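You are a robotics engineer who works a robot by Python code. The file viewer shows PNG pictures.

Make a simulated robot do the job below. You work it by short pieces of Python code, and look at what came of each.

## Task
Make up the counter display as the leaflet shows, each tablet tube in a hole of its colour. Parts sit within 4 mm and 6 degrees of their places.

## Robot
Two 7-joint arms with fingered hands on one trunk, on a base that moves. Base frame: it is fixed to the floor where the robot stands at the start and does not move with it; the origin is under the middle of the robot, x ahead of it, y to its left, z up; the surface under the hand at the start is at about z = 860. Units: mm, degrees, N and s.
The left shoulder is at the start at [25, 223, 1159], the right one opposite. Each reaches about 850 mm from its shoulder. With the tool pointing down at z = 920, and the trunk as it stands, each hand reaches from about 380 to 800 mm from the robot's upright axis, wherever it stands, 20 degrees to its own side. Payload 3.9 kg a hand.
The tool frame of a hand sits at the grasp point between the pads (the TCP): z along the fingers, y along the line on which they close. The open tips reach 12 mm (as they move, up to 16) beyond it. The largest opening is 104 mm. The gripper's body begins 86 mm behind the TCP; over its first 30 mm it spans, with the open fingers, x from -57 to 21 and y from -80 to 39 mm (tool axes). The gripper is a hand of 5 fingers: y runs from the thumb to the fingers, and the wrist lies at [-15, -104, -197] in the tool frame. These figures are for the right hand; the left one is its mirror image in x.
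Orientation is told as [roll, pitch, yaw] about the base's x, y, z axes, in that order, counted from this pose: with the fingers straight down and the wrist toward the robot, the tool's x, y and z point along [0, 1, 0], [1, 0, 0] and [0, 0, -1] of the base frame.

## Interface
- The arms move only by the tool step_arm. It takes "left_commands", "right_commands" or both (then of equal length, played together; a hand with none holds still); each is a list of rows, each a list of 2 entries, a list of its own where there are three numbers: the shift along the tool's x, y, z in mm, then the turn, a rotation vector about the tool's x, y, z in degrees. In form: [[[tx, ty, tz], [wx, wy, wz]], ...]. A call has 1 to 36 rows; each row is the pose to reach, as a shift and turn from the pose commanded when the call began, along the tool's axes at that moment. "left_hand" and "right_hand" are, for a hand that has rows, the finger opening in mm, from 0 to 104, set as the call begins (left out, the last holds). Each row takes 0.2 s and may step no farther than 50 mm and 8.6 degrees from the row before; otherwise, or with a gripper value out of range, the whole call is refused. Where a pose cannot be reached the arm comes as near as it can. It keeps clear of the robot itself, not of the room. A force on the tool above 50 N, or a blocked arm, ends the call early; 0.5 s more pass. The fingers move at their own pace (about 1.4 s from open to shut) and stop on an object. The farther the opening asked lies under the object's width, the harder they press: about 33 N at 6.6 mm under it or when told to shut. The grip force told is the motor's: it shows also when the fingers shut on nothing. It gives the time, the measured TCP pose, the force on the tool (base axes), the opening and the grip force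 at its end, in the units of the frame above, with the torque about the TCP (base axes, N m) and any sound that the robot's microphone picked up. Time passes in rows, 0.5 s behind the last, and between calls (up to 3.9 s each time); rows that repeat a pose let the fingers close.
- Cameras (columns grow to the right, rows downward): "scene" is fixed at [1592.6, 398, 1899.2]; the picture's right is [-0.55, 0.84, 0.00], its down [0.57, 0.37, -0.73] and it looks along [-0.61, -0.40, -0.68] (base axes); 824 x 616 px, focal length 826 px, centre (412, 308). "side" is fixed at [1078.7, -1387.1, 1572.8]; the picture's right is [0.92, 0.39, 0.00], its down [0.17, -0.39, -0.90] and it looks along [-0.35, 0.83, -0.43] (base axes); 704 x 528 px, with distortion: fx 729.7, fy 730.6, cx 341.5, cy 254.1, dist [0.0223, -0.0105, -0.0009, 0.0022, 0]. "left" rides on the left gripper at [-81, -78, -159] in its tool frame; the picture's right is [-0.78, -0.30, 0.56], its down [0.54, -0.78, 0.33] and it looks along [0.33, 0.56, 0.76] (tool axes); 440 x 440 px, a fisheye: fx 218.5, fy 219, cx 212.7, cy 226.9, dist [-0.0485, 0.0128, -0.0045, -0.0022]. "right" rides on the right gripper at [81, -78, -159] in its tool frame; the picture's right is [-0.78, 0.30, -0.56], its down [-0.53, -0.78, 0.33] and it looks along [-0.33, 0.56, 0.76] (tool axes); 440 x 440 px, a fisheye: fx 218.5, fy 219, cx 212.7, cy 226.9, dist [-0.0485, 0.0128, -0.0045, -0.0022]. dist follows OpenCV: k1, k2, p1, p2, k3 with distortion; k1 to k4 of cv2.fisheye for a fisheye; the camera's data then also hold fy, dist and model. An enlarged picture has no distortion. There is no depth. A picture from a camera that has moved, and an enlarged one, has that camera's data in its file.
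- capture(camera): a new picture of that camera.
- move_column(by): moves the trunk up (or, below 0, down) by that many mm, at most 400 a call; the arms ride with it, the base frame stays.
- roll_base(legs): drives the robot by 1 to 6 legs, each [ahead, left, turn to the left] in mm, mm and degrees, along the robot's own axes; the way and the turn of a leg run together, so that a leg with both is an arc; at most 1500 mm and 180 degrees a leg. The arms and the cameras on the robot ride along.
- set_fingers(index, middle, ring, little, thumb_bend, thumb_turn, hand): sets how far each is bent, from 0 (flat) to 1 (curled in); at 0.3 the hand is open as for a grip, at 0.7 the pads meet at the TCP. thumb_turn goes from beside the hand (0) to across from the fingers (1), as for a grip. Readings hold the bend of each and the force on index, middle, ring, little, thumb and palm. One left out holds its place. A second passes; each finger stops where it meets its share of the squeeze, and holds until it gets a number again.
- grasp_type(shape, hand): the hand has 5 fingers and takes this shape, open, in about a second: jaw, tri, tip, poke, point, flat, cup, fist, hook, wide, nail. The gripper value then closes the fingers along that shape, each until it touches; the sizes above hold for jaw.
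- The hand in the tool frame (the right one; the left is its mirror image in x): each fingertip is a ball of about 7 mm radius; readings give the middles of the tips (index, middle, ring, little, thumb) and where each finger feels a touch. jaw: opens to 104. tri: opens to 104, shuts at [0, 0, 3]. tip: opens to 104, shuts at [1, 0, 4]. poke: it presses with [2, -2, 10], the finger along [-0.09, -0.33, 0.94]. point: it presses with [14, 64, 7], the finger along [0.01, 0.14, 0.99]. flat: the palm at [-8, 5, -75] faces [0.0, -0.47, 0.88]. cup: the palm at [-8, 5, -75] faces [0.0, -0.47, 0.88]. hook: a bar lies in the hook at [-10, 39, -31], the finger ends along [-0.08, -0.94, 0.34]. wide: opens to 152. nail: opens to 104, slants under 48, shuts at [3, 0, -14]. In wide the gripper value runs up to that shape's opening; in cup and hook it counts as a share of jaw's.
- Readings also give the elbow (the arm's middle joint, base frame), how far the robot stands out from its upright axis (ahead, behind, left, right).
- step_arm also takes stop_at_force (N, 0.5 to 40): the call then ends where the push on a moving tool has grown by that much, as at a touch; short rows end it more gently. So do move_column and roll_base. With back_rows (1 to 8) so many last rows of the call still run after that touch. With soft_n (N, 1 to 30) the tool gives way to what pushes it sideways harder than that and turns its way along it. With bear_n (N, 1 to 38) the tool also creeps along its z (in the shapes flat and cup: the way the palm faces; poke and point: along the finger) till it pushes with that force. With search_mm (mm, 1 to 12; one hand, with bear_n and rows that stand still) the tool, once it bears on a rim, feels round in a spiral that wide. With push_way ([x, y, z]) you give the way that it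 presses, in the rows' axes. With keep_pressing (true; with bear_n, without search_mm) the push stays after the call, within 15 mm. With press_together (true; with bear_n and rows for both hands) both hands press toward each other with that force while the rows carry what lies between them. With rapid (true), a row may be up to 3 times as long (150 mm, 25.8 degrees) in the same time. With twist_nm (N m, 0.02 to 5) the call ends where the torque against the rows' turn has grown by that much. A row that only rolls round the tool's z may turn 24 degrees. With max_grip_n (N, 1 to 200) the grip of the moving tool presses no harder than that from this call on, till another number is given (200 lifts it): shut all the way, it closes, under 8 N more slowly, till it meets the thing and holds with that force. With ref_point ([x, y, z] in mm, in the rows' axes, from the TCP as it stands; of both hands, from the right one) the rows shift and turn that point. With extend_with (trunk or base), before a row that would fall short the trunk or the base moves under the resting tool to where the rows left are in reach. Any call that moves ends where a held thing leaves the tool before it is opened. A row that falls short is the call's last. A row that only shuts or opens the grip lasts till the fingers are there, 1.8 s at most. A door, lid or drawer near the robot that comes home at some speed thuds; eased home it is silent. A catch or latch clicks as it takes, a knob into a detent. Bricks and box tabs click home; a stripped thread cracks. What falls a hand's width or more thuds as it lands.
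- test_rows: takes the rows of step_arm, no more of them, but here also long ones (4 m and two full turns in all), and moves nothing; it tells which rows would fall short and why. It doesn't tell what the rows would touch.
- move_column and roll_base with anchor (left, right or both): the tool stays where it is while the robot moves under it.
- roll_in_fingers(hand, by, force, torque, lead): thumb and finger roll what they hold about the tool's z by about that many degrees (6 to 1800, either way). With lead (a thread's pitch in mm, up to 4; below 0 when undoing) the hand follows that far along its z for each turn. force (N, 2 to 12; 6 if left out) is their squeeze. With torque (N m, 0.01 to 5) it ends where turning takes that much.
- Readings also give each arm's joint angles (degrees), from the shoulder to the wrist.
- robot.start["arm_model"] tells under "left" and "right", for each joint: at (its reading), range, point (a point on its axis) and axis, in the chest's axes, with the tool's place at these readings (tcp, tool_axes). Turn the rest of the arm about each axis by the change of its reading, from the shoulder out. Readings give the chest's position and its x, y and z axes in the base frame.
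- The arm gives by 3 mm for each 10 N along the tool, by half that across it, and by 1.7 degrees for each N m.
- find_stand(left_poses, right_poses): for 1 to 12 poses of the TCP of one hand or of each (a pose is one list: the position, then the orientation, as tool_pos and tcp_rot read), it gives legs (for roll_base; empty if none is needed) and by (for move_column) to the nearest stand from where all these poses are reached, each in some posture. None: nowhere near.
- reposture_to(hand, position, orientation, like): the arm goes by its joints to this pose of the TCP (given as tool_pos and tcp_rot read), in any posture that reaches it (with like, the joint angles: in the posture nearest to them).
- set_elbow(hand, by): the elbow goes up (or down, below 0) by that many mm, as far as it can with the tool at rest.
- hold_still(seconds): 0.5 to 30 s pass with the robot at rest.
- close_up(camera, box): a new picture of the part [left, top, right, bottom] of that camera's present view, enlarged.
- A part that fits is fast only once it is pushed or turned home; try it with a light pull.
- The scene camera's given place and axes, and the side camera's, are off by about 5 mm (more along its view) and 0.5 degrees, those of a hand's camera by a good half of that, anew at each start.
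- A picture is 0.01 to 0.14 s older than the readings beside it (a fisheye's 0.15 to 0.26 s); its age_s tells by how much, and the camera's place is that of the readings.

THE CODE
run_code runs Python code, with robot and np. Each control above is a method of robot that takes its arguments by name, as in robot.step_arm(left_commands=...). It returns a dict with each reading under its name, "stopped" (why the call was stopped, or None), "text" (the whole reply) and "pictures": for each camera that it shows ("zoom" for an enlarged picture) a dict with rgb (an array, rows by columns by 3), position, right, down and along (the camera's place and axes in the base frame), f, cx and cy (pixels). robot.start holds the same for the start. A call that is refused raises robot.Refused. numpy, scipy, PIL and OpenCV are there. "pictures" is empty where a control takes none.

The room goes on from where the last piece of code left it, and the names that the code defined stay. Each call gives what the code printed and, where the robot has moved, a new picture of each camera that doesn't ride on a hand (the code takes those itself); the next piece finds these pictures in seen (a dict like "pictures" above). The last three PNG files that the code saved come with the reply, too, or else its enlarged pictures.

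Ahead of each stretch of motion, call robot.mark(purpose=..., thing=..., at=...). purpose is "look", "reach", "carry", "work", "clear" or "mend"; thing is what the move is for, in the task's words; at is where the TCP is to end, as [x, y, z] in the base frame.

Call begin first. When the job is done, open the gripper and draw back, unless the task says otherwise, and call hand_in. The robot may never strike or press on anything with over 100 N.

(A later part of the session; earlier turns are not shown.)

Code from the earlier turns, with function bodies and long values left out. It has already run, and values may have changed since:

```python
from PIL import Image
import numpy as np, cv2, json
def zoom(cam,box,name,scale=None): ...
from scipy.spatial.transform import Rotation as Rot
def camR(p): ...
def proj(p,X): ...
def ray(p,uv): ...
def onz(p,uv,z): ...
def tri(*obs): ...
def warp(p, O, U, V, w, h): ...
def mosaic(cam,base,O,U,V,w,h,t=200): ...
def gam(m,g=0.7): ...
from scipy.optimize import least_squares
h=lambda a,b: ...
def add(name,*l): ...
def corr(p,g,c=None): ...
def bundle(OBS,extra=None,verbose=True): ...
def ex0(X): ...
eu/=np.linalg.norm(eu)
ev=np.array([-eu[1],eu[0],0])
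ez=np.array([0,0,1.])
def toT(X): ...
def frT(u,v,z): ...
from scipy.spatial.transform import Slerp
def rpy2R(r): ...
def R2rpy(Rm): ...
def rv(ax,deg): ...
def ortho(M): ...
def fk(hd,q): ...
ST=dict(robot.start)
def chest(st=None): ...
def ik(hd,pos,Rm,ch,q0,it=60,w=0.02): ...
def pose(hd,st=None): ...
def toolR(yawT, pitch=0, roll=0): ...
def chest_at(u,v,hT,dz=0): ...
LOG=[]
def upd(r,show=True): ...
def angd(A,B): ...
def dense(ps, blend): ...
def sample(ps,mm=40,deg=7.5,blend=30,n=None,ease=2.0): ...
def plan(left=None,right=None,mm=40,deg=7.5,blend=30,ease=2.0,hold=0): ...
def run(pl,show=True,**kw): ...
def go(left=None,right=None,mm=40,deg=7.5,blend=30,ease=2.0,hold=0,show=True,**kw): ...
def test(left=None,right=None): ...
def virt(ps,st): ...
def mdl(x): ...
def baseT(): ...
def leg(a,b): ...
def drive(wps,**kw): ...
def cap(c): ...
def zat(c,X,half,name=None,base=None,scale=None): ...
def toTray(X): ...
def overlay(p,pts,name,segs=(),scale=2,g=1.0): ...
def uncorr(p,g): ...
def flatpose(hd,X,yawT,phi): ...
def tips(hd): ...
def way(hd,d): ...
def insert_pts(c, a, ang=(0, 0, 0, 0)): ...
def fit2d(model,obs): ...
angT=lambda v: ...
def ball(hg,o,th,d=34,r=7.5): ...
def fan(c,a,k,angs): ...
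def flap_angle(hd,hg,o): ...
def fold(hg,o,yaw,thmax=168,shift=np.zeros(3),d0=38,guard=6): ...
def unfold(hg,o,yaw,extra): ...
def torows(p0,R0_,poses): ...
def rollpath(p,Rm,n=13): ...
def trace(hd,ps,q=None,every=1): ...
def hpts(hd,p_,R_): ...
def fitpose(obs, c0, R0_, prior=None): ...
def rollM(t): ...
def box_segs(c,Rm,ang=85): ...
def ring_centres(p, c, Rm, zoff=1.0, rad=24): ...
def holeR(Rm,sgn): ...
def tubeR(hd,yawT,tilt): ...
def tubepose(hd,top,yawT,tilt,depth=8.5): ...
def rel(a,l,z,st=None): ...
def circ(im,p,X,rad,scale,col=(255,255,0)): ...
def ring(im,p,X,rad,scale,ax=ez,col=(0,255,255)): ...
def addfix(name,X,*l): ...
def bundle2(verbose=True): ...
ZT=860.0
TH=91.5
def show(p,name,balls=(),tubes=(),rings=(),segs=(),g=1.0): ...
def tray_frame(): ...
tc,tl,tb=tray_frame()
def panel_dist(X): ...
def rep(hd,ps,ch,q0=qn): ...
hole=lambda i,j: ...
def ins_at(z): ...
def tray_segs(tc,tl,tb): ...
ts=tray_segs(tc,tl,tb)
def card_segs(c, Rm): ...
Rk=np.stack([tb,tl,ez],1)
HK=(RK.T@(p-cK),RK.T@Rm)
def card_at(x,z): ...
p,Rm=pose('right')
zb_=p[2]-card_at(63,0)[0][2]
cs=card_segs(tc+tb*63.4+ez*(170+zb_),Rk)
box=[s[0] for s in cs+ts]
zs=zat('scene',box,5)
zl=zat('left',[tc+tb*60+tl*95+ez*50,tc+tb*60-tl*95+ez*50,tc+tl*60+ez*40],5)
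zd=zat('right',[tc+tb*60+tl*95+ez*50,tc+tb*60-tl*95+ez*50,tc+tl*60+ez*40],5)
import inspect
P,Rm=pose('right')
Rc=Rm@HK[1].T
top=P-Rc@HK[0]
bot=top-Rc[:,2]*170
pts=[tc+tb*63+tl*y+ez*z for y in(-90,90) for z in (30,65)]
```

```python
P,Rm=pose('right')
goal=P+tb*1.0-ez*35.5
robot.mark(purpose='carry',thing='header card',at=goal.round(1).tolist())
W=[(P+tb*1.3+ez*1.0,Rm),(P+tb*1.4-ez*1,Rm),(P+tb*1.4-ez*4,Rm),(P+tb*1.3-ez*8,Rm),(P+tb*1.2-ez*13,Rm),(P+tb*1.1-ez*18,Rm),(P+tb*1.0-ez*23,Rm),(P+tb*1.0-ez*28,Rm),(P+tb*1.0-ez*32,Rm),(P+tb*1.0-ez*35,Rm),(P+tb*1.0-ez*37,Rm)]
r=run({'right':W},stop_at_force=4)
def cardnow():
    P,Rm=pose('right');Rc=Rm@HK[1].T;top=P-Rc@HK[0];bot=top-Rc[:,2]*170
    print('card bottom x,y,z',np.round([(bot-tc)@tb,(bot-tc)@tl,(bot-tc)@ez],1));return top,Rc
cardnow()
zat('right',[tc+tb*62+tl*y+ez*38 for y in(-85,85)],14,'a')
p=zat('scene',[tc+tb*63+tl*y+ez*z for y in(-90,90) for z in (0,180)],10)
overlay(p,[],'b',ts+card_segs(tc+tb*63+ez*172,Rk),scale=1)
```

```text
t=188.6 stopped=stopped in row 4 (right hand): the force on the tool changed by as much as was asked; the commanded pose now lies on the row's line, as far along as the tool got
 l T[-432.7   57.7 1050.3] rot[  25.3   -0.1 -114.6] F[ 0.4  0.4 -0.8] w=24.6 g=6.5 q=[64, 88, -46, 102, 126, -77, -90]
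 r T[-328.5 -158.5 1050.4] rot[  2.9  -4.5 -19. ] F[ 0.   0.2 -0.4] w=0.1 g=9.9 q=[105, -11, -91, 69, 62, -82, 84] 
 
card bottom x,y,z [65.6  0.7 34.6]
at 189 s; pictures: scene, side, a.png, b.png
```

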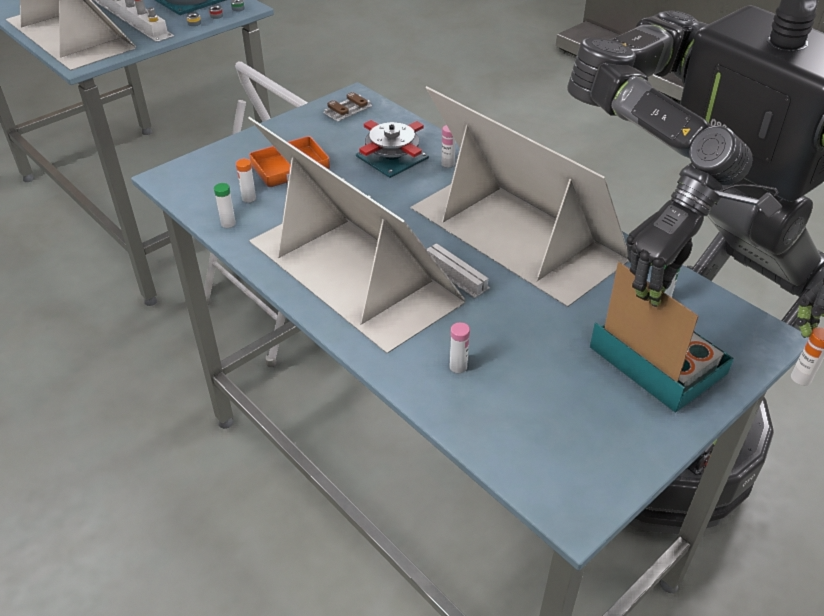

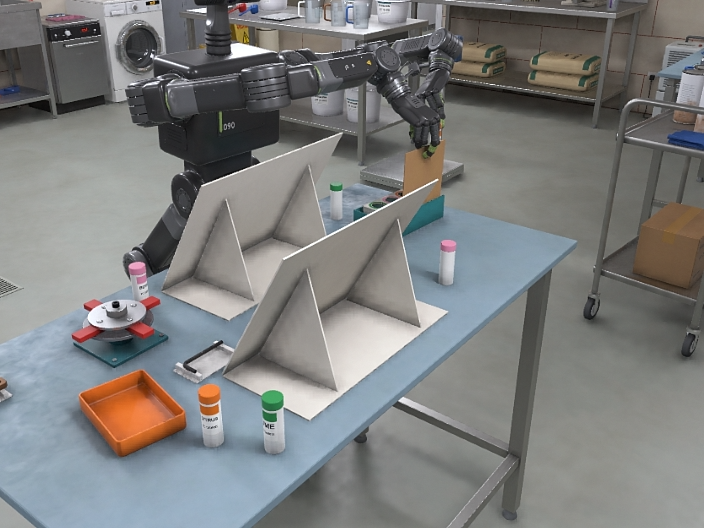

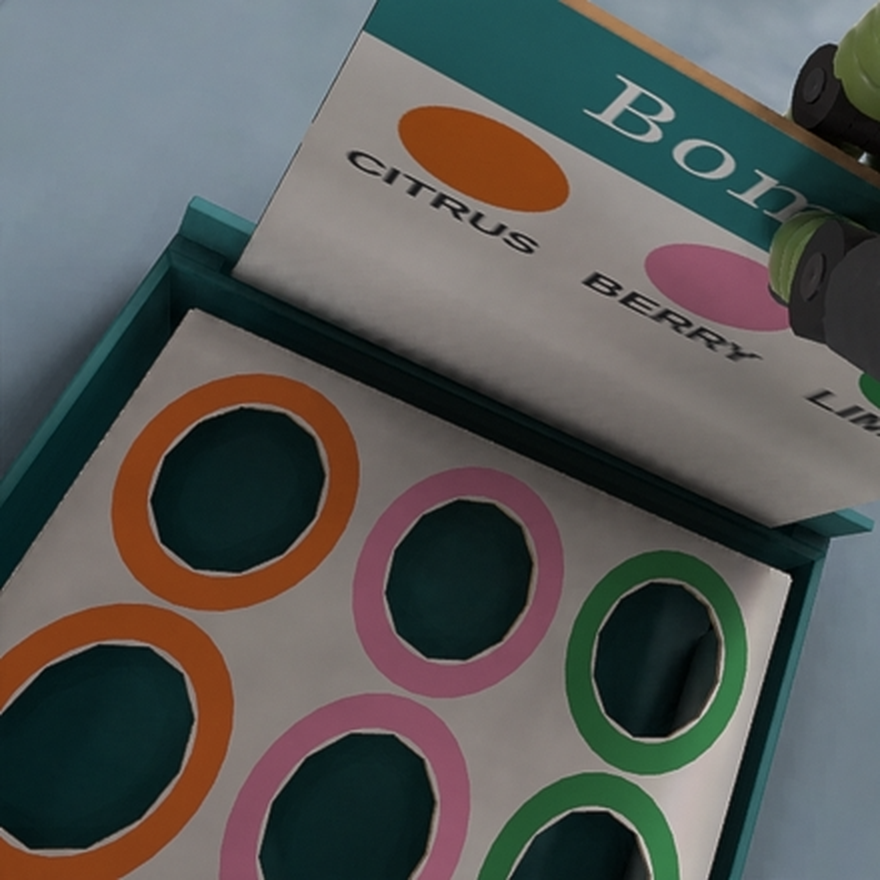

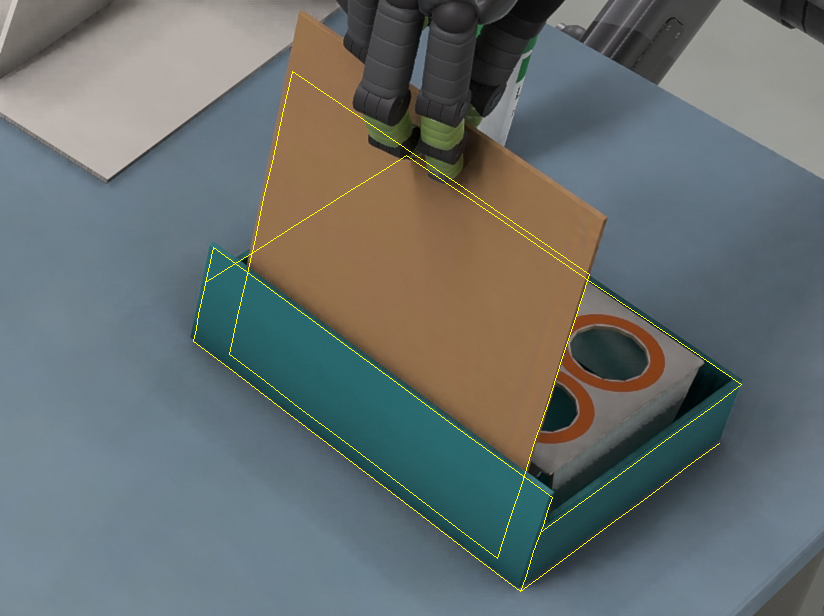

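```python
pa=zat('right',[tc+tb*62+tl*78+ez*38],12,'a')
pb=zat('right',[tc+tb*62-tl*78+ez*38],12,'b')
pc=zat('left',[tc+tb*62+tl*78+ez*38],14,'c')
for n in 'abc':
    im=np.array(Image.open(n+'.png'));Image.fromarray(gam(im,0.5)).save(n+'.png')
print(LOG[-1][-1500:]);print(tips('right'))
```

```text
_force: 6.5
left_shape: tri
left_bend: [0.61, 0.61, 1.0, 1.0, 0.59, 1.0]
left_finger forces: [3.2, 3.5, 0.0, 0.0, 6.4, 0.0]
left_fingertips: [[-8.6, 19.0, 4.7], [9.5, 17.9, 4.0], [24.0, -4.6, -66.1], [37.4, -4.5, -70.8], [0.3, -21.6, 3.2]]
left_touch: [[-6.6, 14.2, 5.2], [7.4, 13.0, 2.2], -, -, [0.5, -15.5, 2.9]]
left_joint angles: [63.5, 88.0, -45.9, 101.9, 126.1, -76.9, -89.8]
left_elbow: [285.5, 700.7, 1161.2]
right_tool_pos: [612.2, 201.1, 1050.4]
right_tcp_rot: [2.9, -4.5, -19.0]
right_wrist_force: [0.0, 0.2, -0.4]
right_ft_torque: [0.03, -0.03, -0.03]
right_width: 0.1
right_finger_force: 9.9
right_shape: tri
right_bend: [0.7, 0.71, 1.0, 1.0, 0.69, 1.0]
right_finger forces: [4.1, 4.7, 0.0, 0.0, 8.9, 0.0]
right_fingertips: [[8.1, 5.1, 3.4], [-8.0, 4.8, 3.3], [-24.1, -3.8, -65.9], [-37.6, -6.4, -71.4], [1.8, -8.2, 2.3]]
right_touch: [[9.1, -0.8, 3.2], [-7.8, -0.5, 3.3], -, -, [0.2, -2.2, 3.0]]
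right_joint angles: [105.1, -11.3, -90.7, 69.1, 61.5, -82.2, 83.7]
right_elbow: [326.3, -40.9, 1229.4]
right joints allow a turn about the tool's z of: [30.0, -110.0]
trunk travel left (down, up): [-277.0, 115.0]
robot x, y, heading: [56.8, 199.3, -19.0]
stands out: [569.0, 380.0, 612.0, 284.0]
chest position: [44.3, 208.4, 1162.6]
chest axes: [[0.9436, -0.3273, -0.0497], [0.3276, 0.9448, -0.0029], [0.0479, -0.0135, 0.9988]]
stopped in row 4 (right hand): the force on the tool changed by as much as was asked; the commanded pose now lies on the row's line, as far along as the tool got
[[ 619.9  207.2 1047.8]
 [ 614.5  192.1 1047.1]
 [ 594.9  178.1 1114.5]
 [ 587.6  166.  1119.1]
 [ 605.3  205.5 1047.6]]
at 189 s; pictures: a.png, b.png, c.png
```

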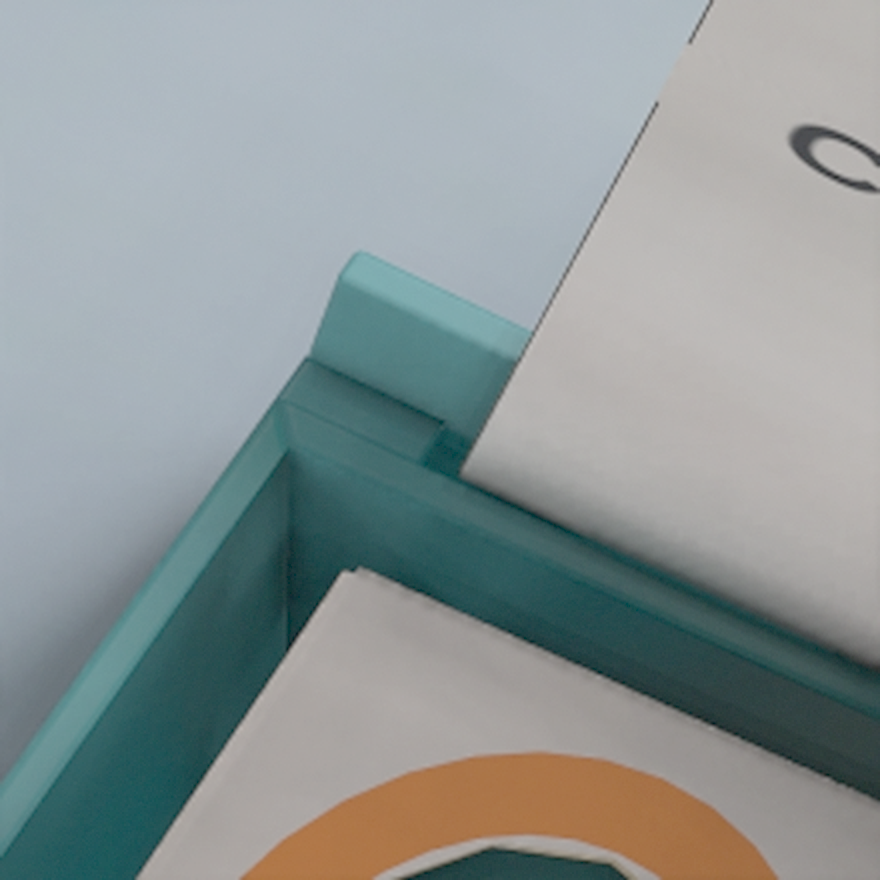

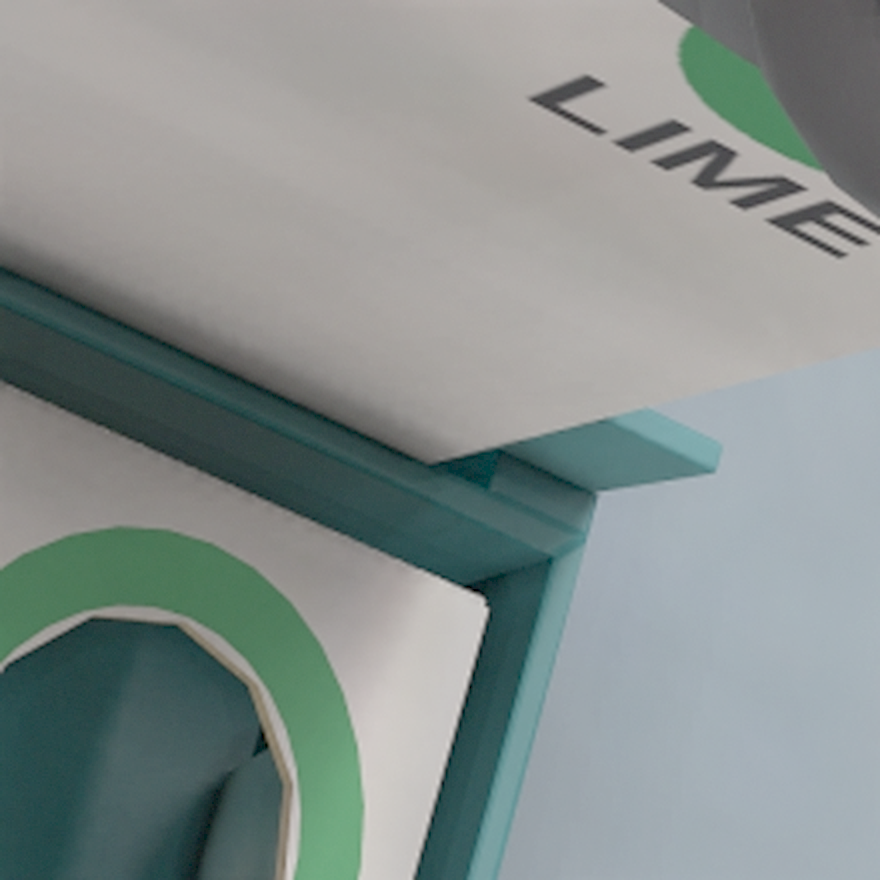

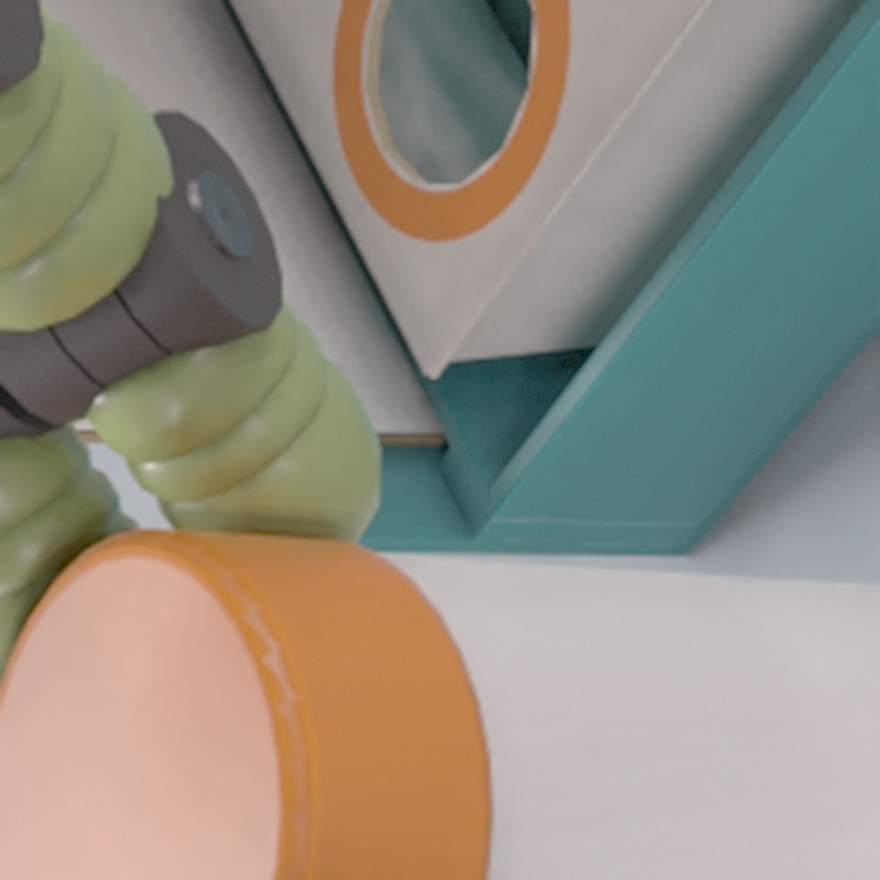

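```python
P,Rm=pose('right')
# turn so that the lower edge swings to the back
for s in(1,-1):
    if (rv(tl,s*1.5)@(-ez))@tb>0: Rn=rv(tl,s*1.5)@Rm
goal=P+ez*5-tb*1.2
robot.mark(purpose='mend',thing='header card',at=goal.round(1).tolist())
r=run({'right':[(P+ez*3,Rm),(P+ez*5-tb*0.6,Slerp([0,1],Rot.from_matrix([Rm,Rn]))(0.5).as_matrix()),(goal,Rn)]})
cardnow()
pa=zat('right',[tc+tb*62+tl*78+ez*38],12,'a')
pb=zat('right',[tc+tb*62-tl*78+ez*38],12,'b')
pc=zat('left',[tc+tb*62+tl*78+ez*38],14,'c')
for n in 'abc':
    im=np.array(Image.open(n+'.png'));Image.fromarray(gam(im,0.5)).save(n+'.png')
```

```text
t=189.5 stopped=None
 l T[-432.7   57.7 1050.3] rot[  25.3   -0.1 -114.6] F[-0.5  0.2 -0.8] w=24.6 g=7.0 q=[64, 88, -46, 102, 126, -77, -90]
 r T[-329.2 -158.3 1056.8] rot[  2.5  -6.  -19. ] F[ 0.3 -0.1  0.1] w=0.1 g=10.3 q=[106, -11, -91, 70, 61, -83, 84] 
 
card bottom x,y,z [68.9 -0.3 41. ]
at 190 s; pictures: scene, side, a.png, b.png, c.png
```

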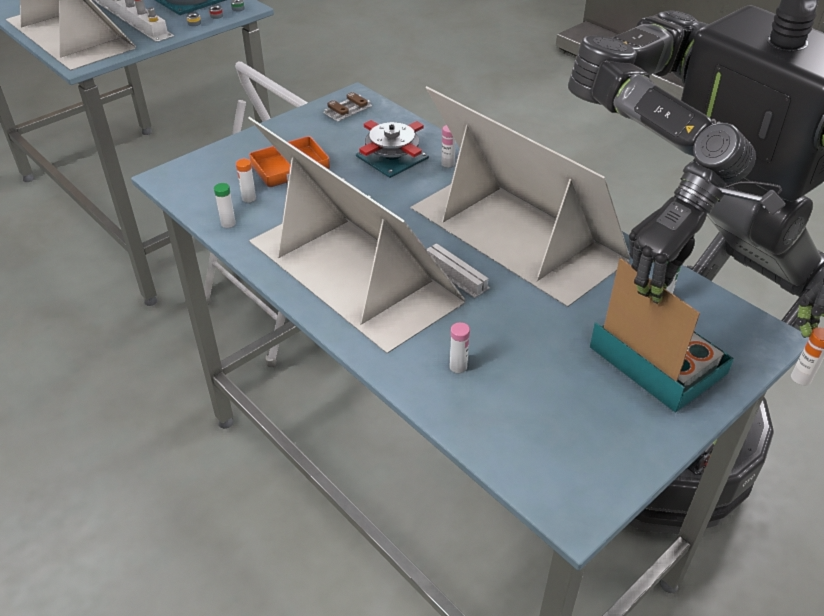

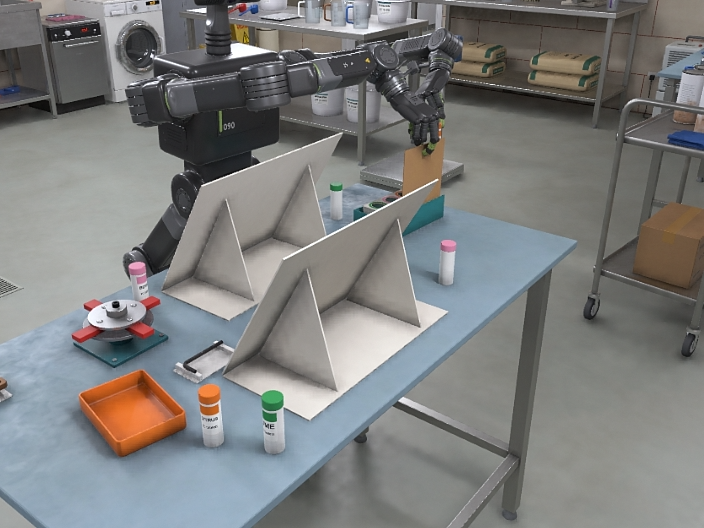

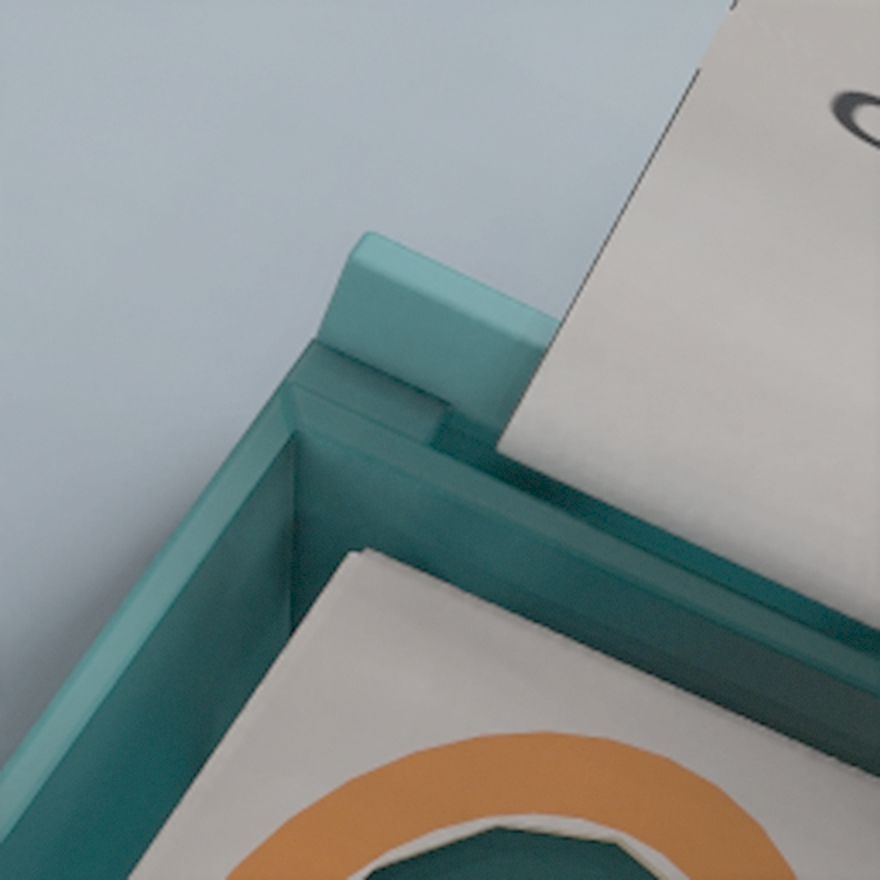

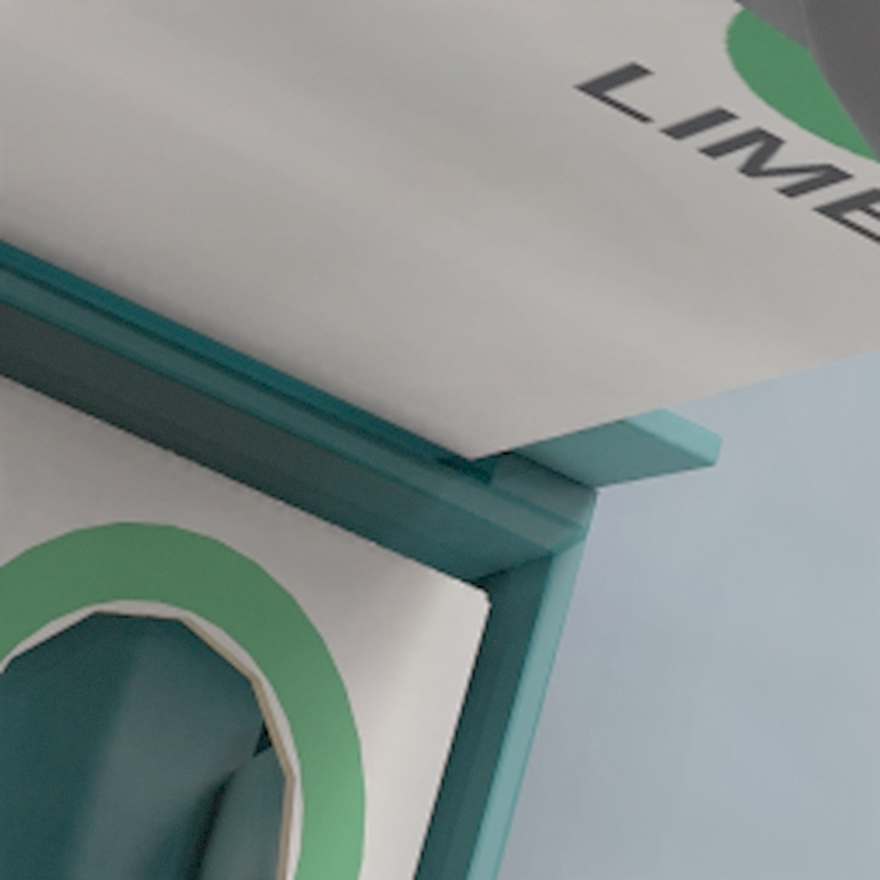

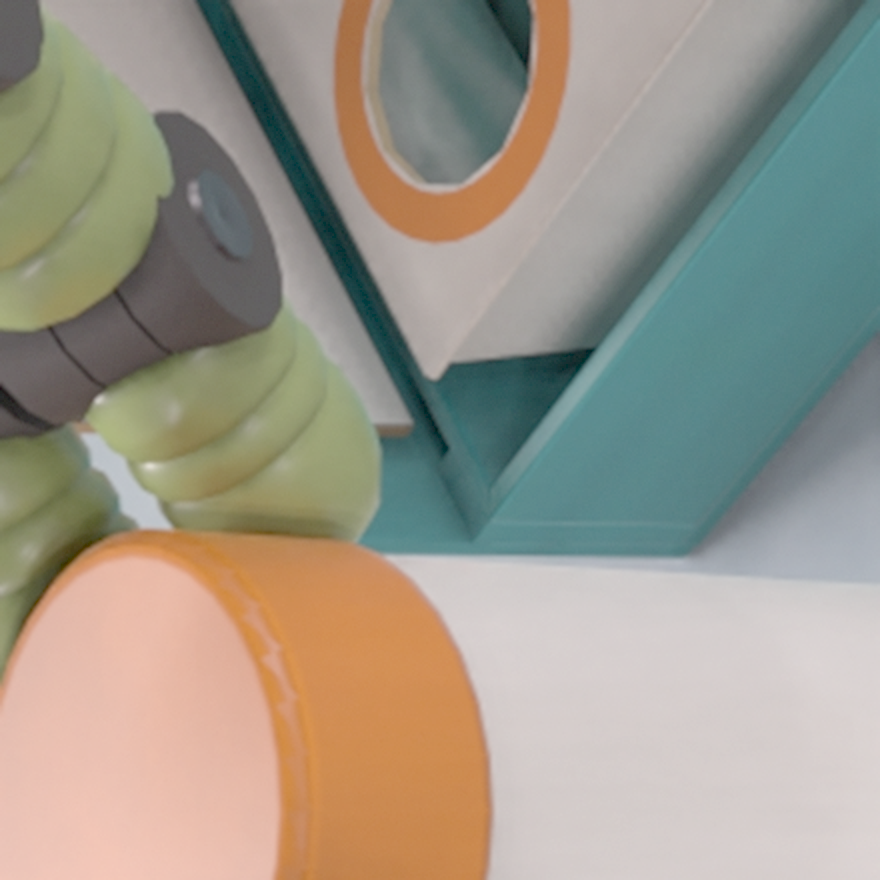

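```python
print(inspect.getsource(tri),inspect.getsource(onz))
def tr(X): return np.round([(X-tc)@tb,(X-tc)@tl,(X-tc)@ez],1)
for nm,p,uv,z in[('L corner',pa,h(497,449),43.5),('L lip/spacer',pa,h(432,442),37.7),('L spacer/wall',pa,h(449,402),37.7),('R corner',pb,h(472,460),43),('R lip/spacer',pb,h(490,487),37.7),('R spacer/wall',pb,h(498,453),37.7)]:
    print(nm,tr(onz(p,uv,ZT+z)))
print(tr(np.array(pa['position'])))
```

```text
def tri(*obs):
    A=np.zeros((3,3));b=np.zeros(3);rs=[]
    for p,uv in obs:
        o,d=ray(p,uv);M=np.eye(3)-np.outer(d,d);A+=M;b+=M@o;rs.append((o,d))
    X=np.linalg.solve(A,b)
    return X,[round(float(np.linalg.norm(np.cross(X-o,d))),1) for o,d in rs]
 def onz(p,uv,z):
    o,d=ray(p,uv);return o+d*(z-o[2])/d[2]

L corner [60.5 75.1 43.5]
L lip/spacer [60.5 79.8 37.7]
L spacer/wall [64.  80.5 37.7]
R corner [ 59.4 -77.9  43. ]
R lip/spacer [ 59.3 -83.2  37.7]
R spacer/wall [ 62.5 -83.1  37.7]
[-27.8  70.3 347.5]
at 190 s; pictures: none, as the robot has not moved
```

```python
P,Rm=pose('right')
sgn=1 if (rv(tl,1.5)@(-ez))@tb>0 else -1
Rr=lambda a: rv(tl,sgn*a)@Rm
goal=P-tb*2.6-ez*41
robot.mark(purpose='carry',thing='header card',at=goal.round(1).tolist())
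W=[(P-tb*3-ez*0.5,Rr(1.1)),(P-tb*5.2-ez*2,Rr(2.0)),(P-tb*5.5-ez*4.5,Rr(2.1)),(P-tb*5.5-ez*7,Rr(2.1)),(P-tb*5.3-ez*10,Rr(1.9)),(P-tb*4.5-ez*14,Rr(1.3)),(P-tb*3.6-ez*19,Rr(0.6)),(P-tb*3-ez*24,Rr(0.2)),(P-tb*2.6-ez*29,Rr(0)),(P-tb*2.6-ez*34,Rr(0)),(P-tb*2.6-ez*38,Rr(0)),(P-tb*2.6-ez*41,Rr(0)),(P-tb*2.6-ez*43.5,Rr(0)),(P-tb*2.6-ez*45.5,Rr(0))]
r=run({'right':W},stop_at_force=4)
cardnow()
zat('right',[tc+tb*62+tl*y+ez*38 for y in(-85,85)],14,'a')
p=zat('scene',[tc+tb*63+tl*y+ez*z for y in(-90,90) for z in (0,180)],10)
overlay(p,[],'b',ts+card_segs(tc+tb*63+ez*172,Rk),scale=1)
```

```text
t=192.8 stopped=stopped in row 14 (right hand): the force on the tool changed by as much as was asked; the commanded pose now lies on the row's line, as far along as the tool got
 l T[-432.8   57.8 1050.3] rot[  25.3   -0.1 -114.6] F[-0.3  0.7 -0.9] w=24.6 g=7.3 q=[63, 88, -46, 102, 126, -77, -90]
 r T[-333.1 -158.8 1017.2] rot[  2.8  -6.3 -19. ] F[-0.4 -0.2  1.7] w=1.2 g=9.7 q=[102, -11, -93, 72, 57, -81, 88] 
 
card bottom x,y,z [65.9 -0.3  1.4]
at 193 s; pictures: scene, side, a.png, b.png
```

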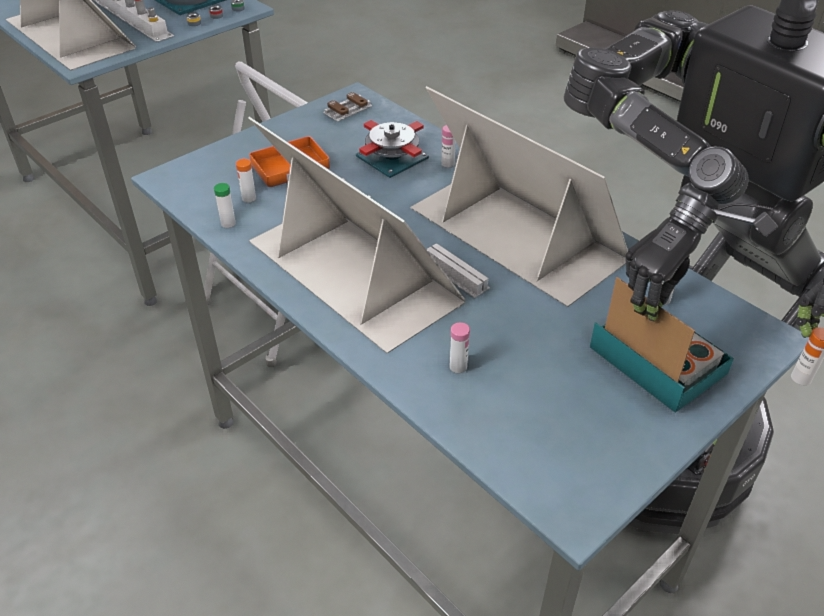

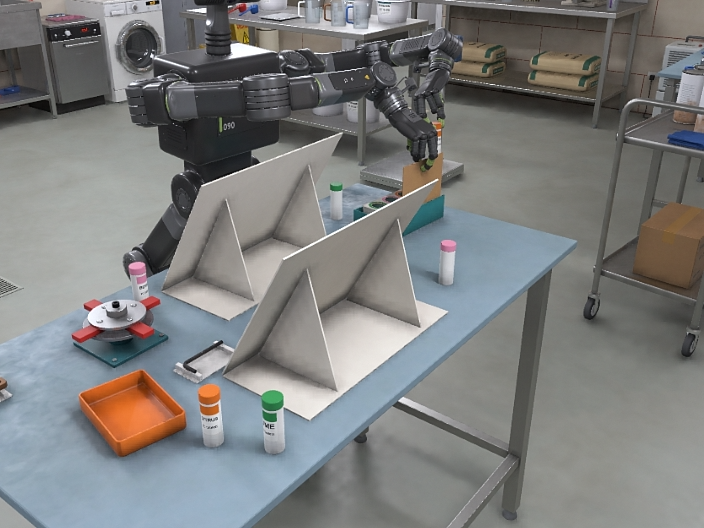

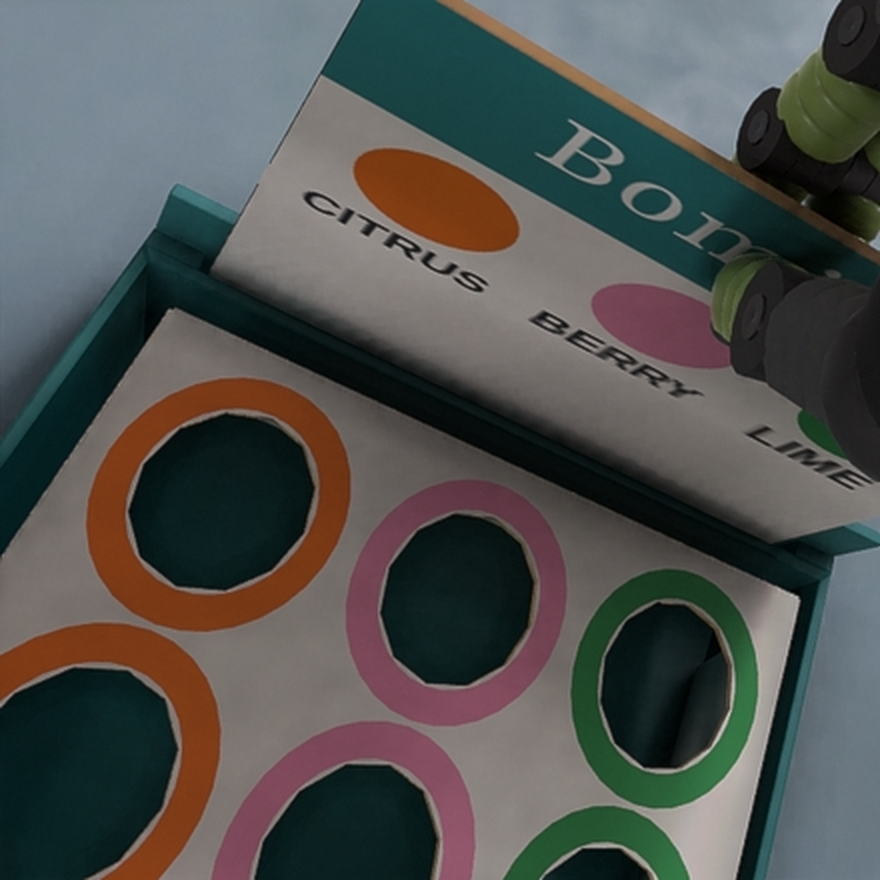

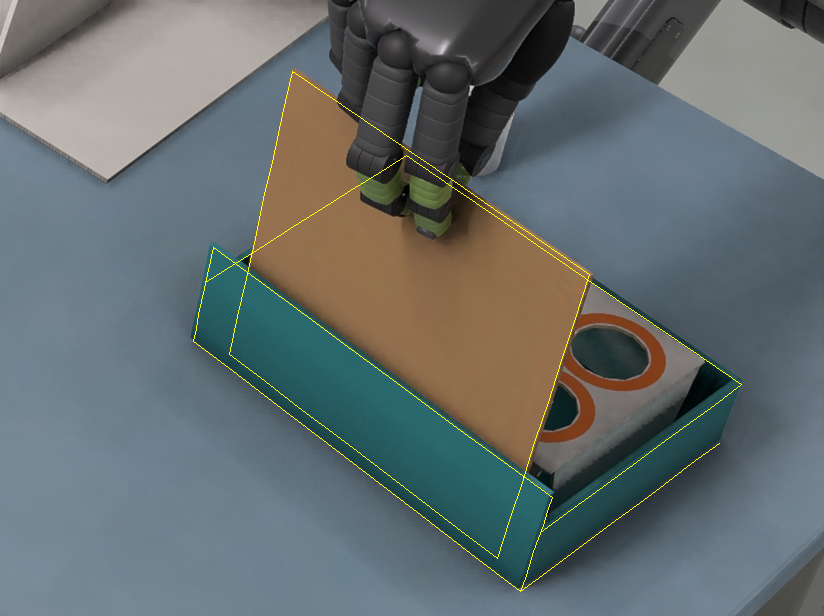

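```python
def hsv(p): return cv2.cvtColor(p['rgb'],cv2.COLOR_RGB2HSV).astype(int)
def cmask(p,col):
    H_,S_,V_=np.moveaxis(hsv(p),2,0)
    if col==1: return (H_>=4)&(H_<=18)&(S_>150)
    if col==0: return (H_>=155)&(H_<=176)&(S_>70)
    return (H_>=55)&(H_<=78)&(S_>100)
def ringpts(p,c,col,z,r0=19.5,r1=28):
    # outer edge of the printed ring, found along radii
    img=p['rgb'].astype(np.float32);m=cmask(p,col);out=[];Hh,Ww=m.shape
    rs=np.arange(r0,r1,0.1)
    for a in np.radians(np.arange(0,360,5)):
        X=np.array([c[0],c[1],z])+np.outer(rs,[np.cos(a),np.sin(a),0]);uv=proj(p,X)
        if uv.min()<1 or uv[:,0].max()>Ww-2 or uv[:,1].max()>Hh-2: continue
        mm=cv2.remap(m.astype(np.float32),uv[:,:1].astype(np.float32)-.5,uv[:,1:].astype(np.float32)-.5,cv2.INTER_LINEAR)[:,0]
        k=np.where((mm[:-1]>=.5)&(mm[1:]<.5))[0]
        if len(k)==0: continue
        k=k[0]
        if k+8>=len(rs) or k<8: continue
        q=uv[k+8].astype(int);px=img[q[1],q[0]]
        if px.max()<55 or (px.max()-px.min())/px.max()>.33: continue
        out.append((uv[k]+uv[k+1])/2)
    return np.array(out)
def fitring(obs,c,z=None,r=None):
    def f(x):
        zz=z if z is not None else x[2];rr=r if r is not None else x[3];e=[]
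        for p,uvs in obs:
            e+= [np.linalg.norm(onz(p,uv,zz)[:2]-x[:2])-rr for uv in uvs]
        return e+[1e-3*(x[2]-908),1e-3*(x[3]-23)]
    s=least_squares(f,[c[0],c[1],908,23],loss='soft_l1',f_scale=.3)
    return np.array([s.x[0],s.x[1],z if z is not None else s.x[2]]),(r if r is not None else s.x[3]),np.std(s.fun)
B={c:cap(c) for c in('left','right','scene')}
HO={}
for i in(1,0,-1):
    for j in(1,-1):
        c=hole(i,j)+ez*48.5;obs=[]
        for cam in('left','right','scene'):
            if cam=='scene' and i!=1: continue
            try: p=zat(cam,[c+tb*a+tl*b for a in(-27,27) for b in(-27,27)],3,base=B[cam])
            except Exception as e: continue
            uv=ringpts(p,c,i,c[2])
            if len(uv)>15:
                obs.append((p,uv));X,rr,e=fitring([(p,uv)],c,z=c[2]);print(i,j,cam,len(uv),tr(X)-tr(c),round(rr,2),round(e,2))
        if len(obs)>1:
            X,rr,e=fitring(obs,c);HO[i,j]=X;print('   all',tr(X),round(rr,2),round(e,2))
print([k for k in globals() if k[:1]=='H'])
```

```text
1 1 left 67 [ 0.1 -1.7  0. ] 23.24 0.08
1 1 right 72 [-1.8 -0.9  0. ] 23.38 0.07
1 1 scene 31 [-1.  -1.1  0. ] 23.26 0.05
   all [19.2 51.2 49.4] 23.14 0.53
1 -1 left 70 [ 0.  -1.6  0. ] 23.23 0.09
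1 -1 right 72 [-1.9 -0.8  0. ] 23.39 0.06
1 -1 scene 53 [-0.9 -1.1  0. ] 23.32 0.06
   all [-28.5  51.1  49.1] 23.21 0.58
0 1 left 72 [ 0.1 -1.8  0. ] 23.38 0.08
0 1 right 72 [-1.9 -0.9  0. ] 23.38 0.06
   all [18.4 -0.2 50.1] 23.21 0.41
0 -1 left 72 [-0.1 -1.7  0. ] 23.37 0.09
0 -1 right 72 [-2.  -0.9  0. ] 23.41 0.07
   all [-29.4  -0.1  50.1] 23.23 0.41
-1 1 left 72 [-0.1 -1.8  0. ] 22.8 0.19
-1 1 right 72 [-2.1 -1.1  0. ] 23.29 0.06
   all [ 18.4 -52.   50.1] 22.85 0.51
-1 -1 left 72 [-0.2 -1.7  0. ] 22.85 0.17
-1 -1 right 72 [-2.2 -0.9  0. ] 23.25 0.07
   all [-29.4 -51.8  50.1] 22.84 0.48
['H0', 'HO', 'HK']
at 193 s; pictures: 500_zoom.png, 501_zoom.png, 502_zoom.png
```

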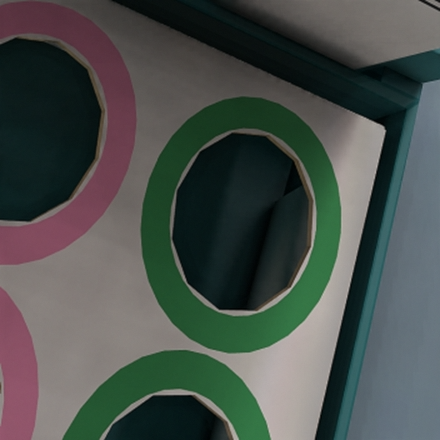

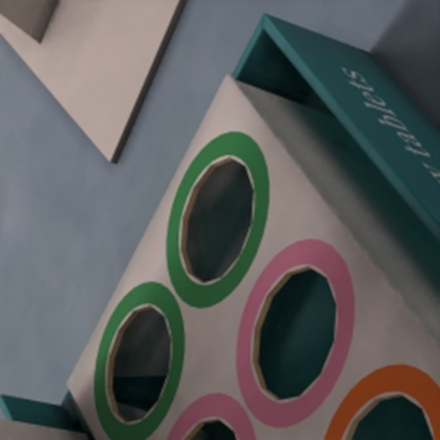

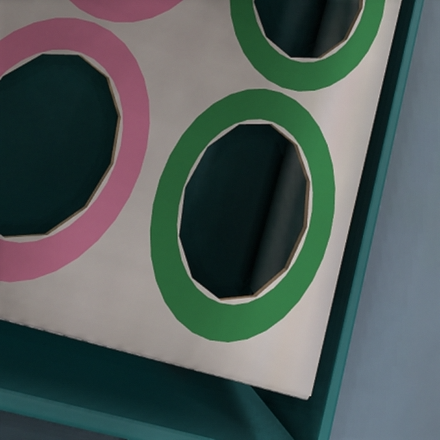

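```python
hole=lambda i,j:tc+tb*(-4.8+24*j)+tl*(52*i-1.1)
ZD=ZT+48.8
def tubenom(hd,depth=9.5):
    P,Rm=pose(hd);return P+Rm[:,2]*3.5+ez*depth
top=tubenom('left');print(toT(top),TH)
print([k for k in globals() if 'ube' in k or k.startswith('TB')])
for cam,n in(('scene','a'),('side','b'),('left','c')):
    p=zat(cam,[top+ez*8,top-ez*100,top+eu*25,top-eu*25,top+ev*25,top-ev*25],6)
    show(p,n,tubes=[(top,ez)],g=0.7)
```

```text
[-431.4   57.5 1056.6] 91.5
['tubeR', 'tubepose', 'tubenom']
at 193 s; pictures: a.png, b.png, c.png
```

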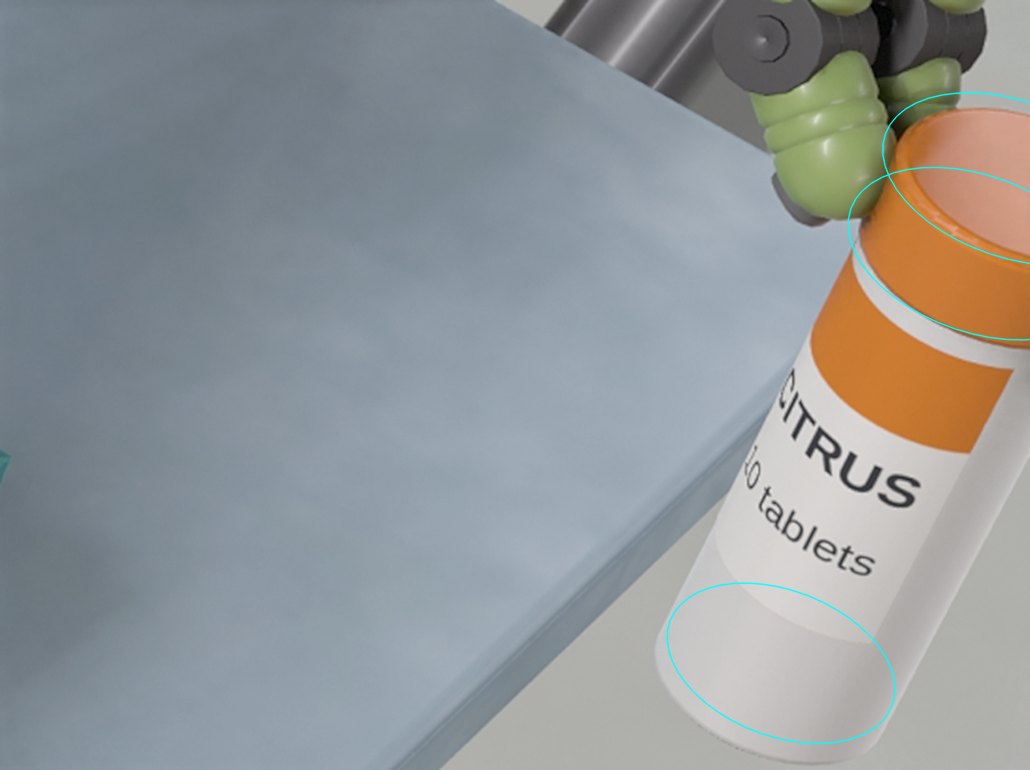

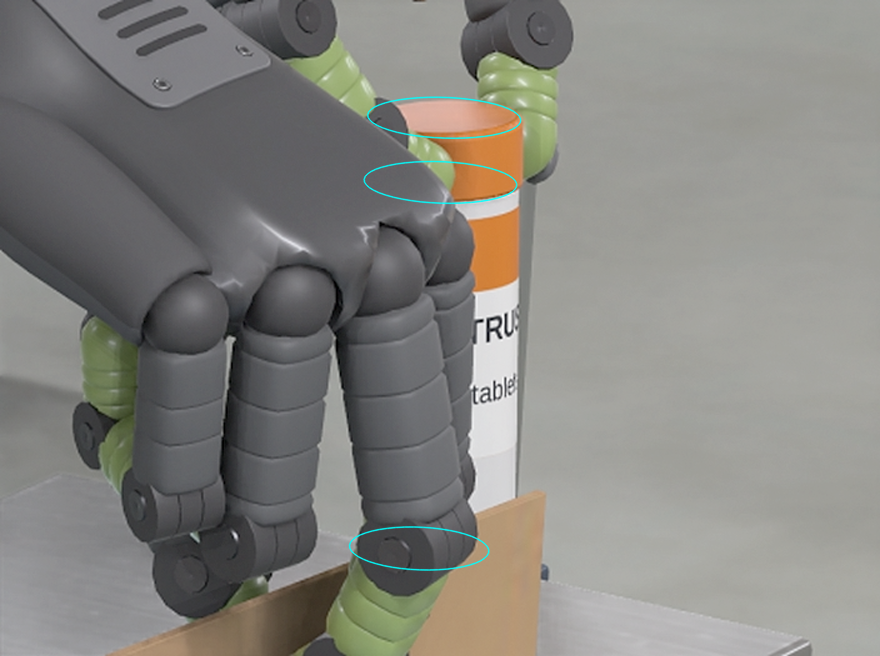

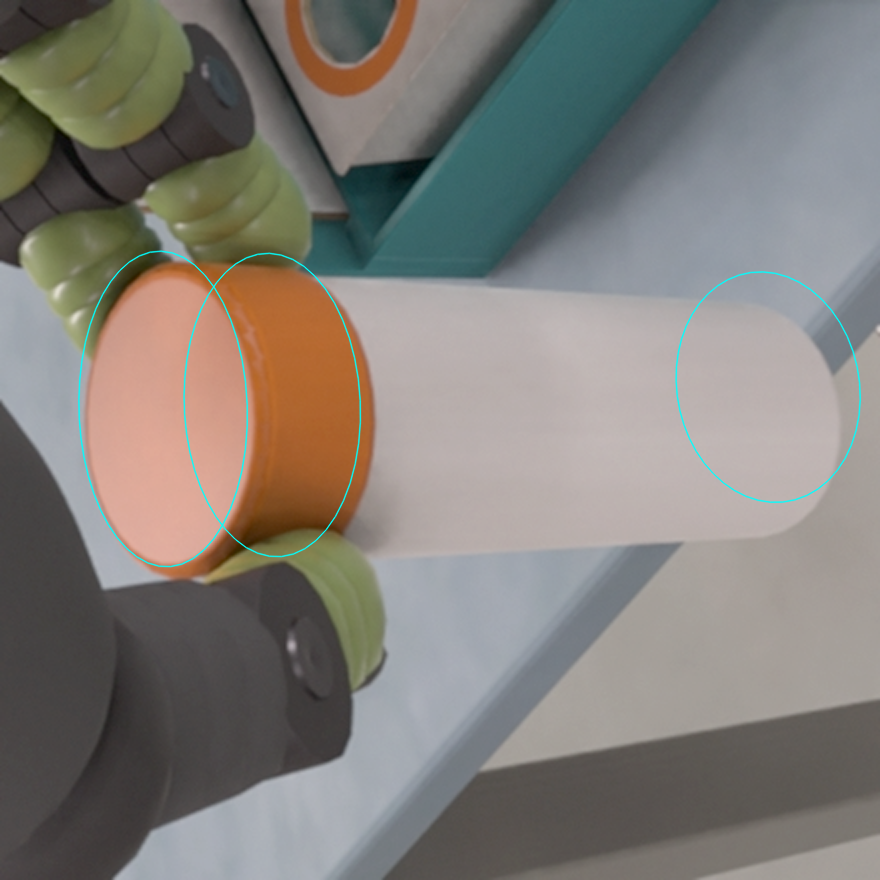

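```python
RB,RC,CH=14.4,15.5,14.0
def tubefeat(top,ax,o):
    d=(o-top)-ax*((o-top)@ax);D=np.linalg.norm(d);d/=D;s=np.cross(ax,d);F=[]
    for r_,zs in((RB,np.linspace(20,TH-5,22)),(RC,np.linspace(2.5,CH-2,4))):
        th=np.arccos(r_/D)
        for sg in(1,-1):
            for z in zs: F.append((top-ax*z+r_*(np.cos(th)*d+sg*np.sin(th)*s),ax))
    for r_,z,an in((RB-.25,TH-.25,np.linspace(-70,70,15)),(RC-.3,.3,np.linspace(110,250,12)),(RC,CH,np.linspace(-60,60,9))):
        for a in np.radians(an): F.append((top-ax*z+r_*(np.cos(a)*d+np.sin(a)*s),-np.sin(a)*d+np.cos(a)*s))
    return np.array([f[0] for f in F]),np.array([f[1] for f in F])
def fittube(pics,top,ax,ranges=(4,3,2,1.2,.8,.6),wprior=0.02,shifts=None):
    e1=np.cross(ax,ev);e1/=np.linalg.norm(e1);e2=np.cross(ax,e1);x=np.zeros(5)
    def par(x):
        a=ax+e1*x[3]/TH+e2*x[4]/TH;return top+x[:3],a/np.linalg.norm(a)
    ims=[cv2.GaussianBlur(gam(p['rgb'],.7).astype(np.float32),(0,0),1.2) for p in pics]
    for rg in ranges:
        obs=[]
        for p,im in zip(pics,ims):
            o=np.array(p['position']);X,Tn=tubefeat(*par(x),o);uv=proj(p,X);t=proj(p,X+Tn*.5)-uv;t/=np.linalg.norm(t,axis=1)[:,None];n=np.c_[-t[:,1],t[:,0]]
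            k=p['f']/np.linalg.norm(X-o,axis=1);ss=np.linspace(-rg,rg,41);Q=uv[:,None]+n[:,None]*(ss[None,:,None]*k[:,None,None])
            ok=(Q.min((1,2))>3)&(Q[...,0].max(1)<im.shape[1]-3)&(Q[...,1].max(1)<im.shape[0]-3)
            sm=lambda Q:cv2.remap(im,(Q[...,0]-.5).astype(np.float32),(Q[...,1]-.5).astype(np.float32),cv2.INTER_LINEAR)
            g=np.linalg.norm(sum(sm(Q+n[:,None]+t[:,None]*w)-sm(Q-n[:,None]+t[:,None]*w) for w in(-3,0,3))/3,axis=2)
            j=g.argmax(1);gm=g.max(1);ok&=(j>0)&(j<40)&(gm>3.5)
            obs.append((p,o,Q[np.arange(len(j)),j],n,k,ok))
        def f(x):
            r=[]
            for p,o,q,n,k,ok in obs:
                X,_=tubefeat(*par(x),o);r.append((((proj(p,X)-q)*n).sum(1)/k)[ok])
            return np.r_[np.concatenate(r),wprior*x]
        s=least_squares(f,x,loss='cauchy',f_scale=max(.15,rg/6));x=s.x
    return (*par(x),[int(o[-1].sum()) for o in obs],round(float(np.median(abs(s.fun))),2))
def tubepics(top,ax,cams,m=6):
    out=[]
    for cam in cams:
        out.append(zat(cam,[top+ax*a+d*26 for a in(5,-100) for d in(eu,-eu,ev,-ev)],m))
    return out
def lean(ax): return np.round(np.degrees([ax@tb,ax@tl]),1)
t0=top+ev*1.2-ez*1;a0=(t0-(top-ez*TH+eu*5+ev*3.5));a0/=np.linalg.norm(a0)
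pcs=tubepics(t0,a0,('scene','side','left'))
for sel in([0,1,2],[2],[0,2]):
    t1,a1,n_,e_=fittube([pcs[k] for k in sel],t0,a0);print(sel,toT(t1),toT(t1-a1*TH),lean(a1),n_,e_)
t1,a1,n_,e_=fittube(pcs,t0,a0)
for p,n in zip(pcs,'abc'): show(p,n,tubes=[(t1,a1)],g=.7)
```

```text
[0, 1, 2] [-431.6   59.3 1056.5] [-426.2   59.3  965.1] [-3.4 -0.2] [52, 50, 62] 0.17
[2] [-436.2   62.6 1061.4] [-429.1   60.9  970.2] [-4.5  0.7] [71] 0.08
[0, 2] [-431.6   59.6 1056.6] [-426.5   59.3  965.3] [-3.2 -0. ] [48, 62] 0.11
at 193 s; pictures: a.png, b.png, c.png
```

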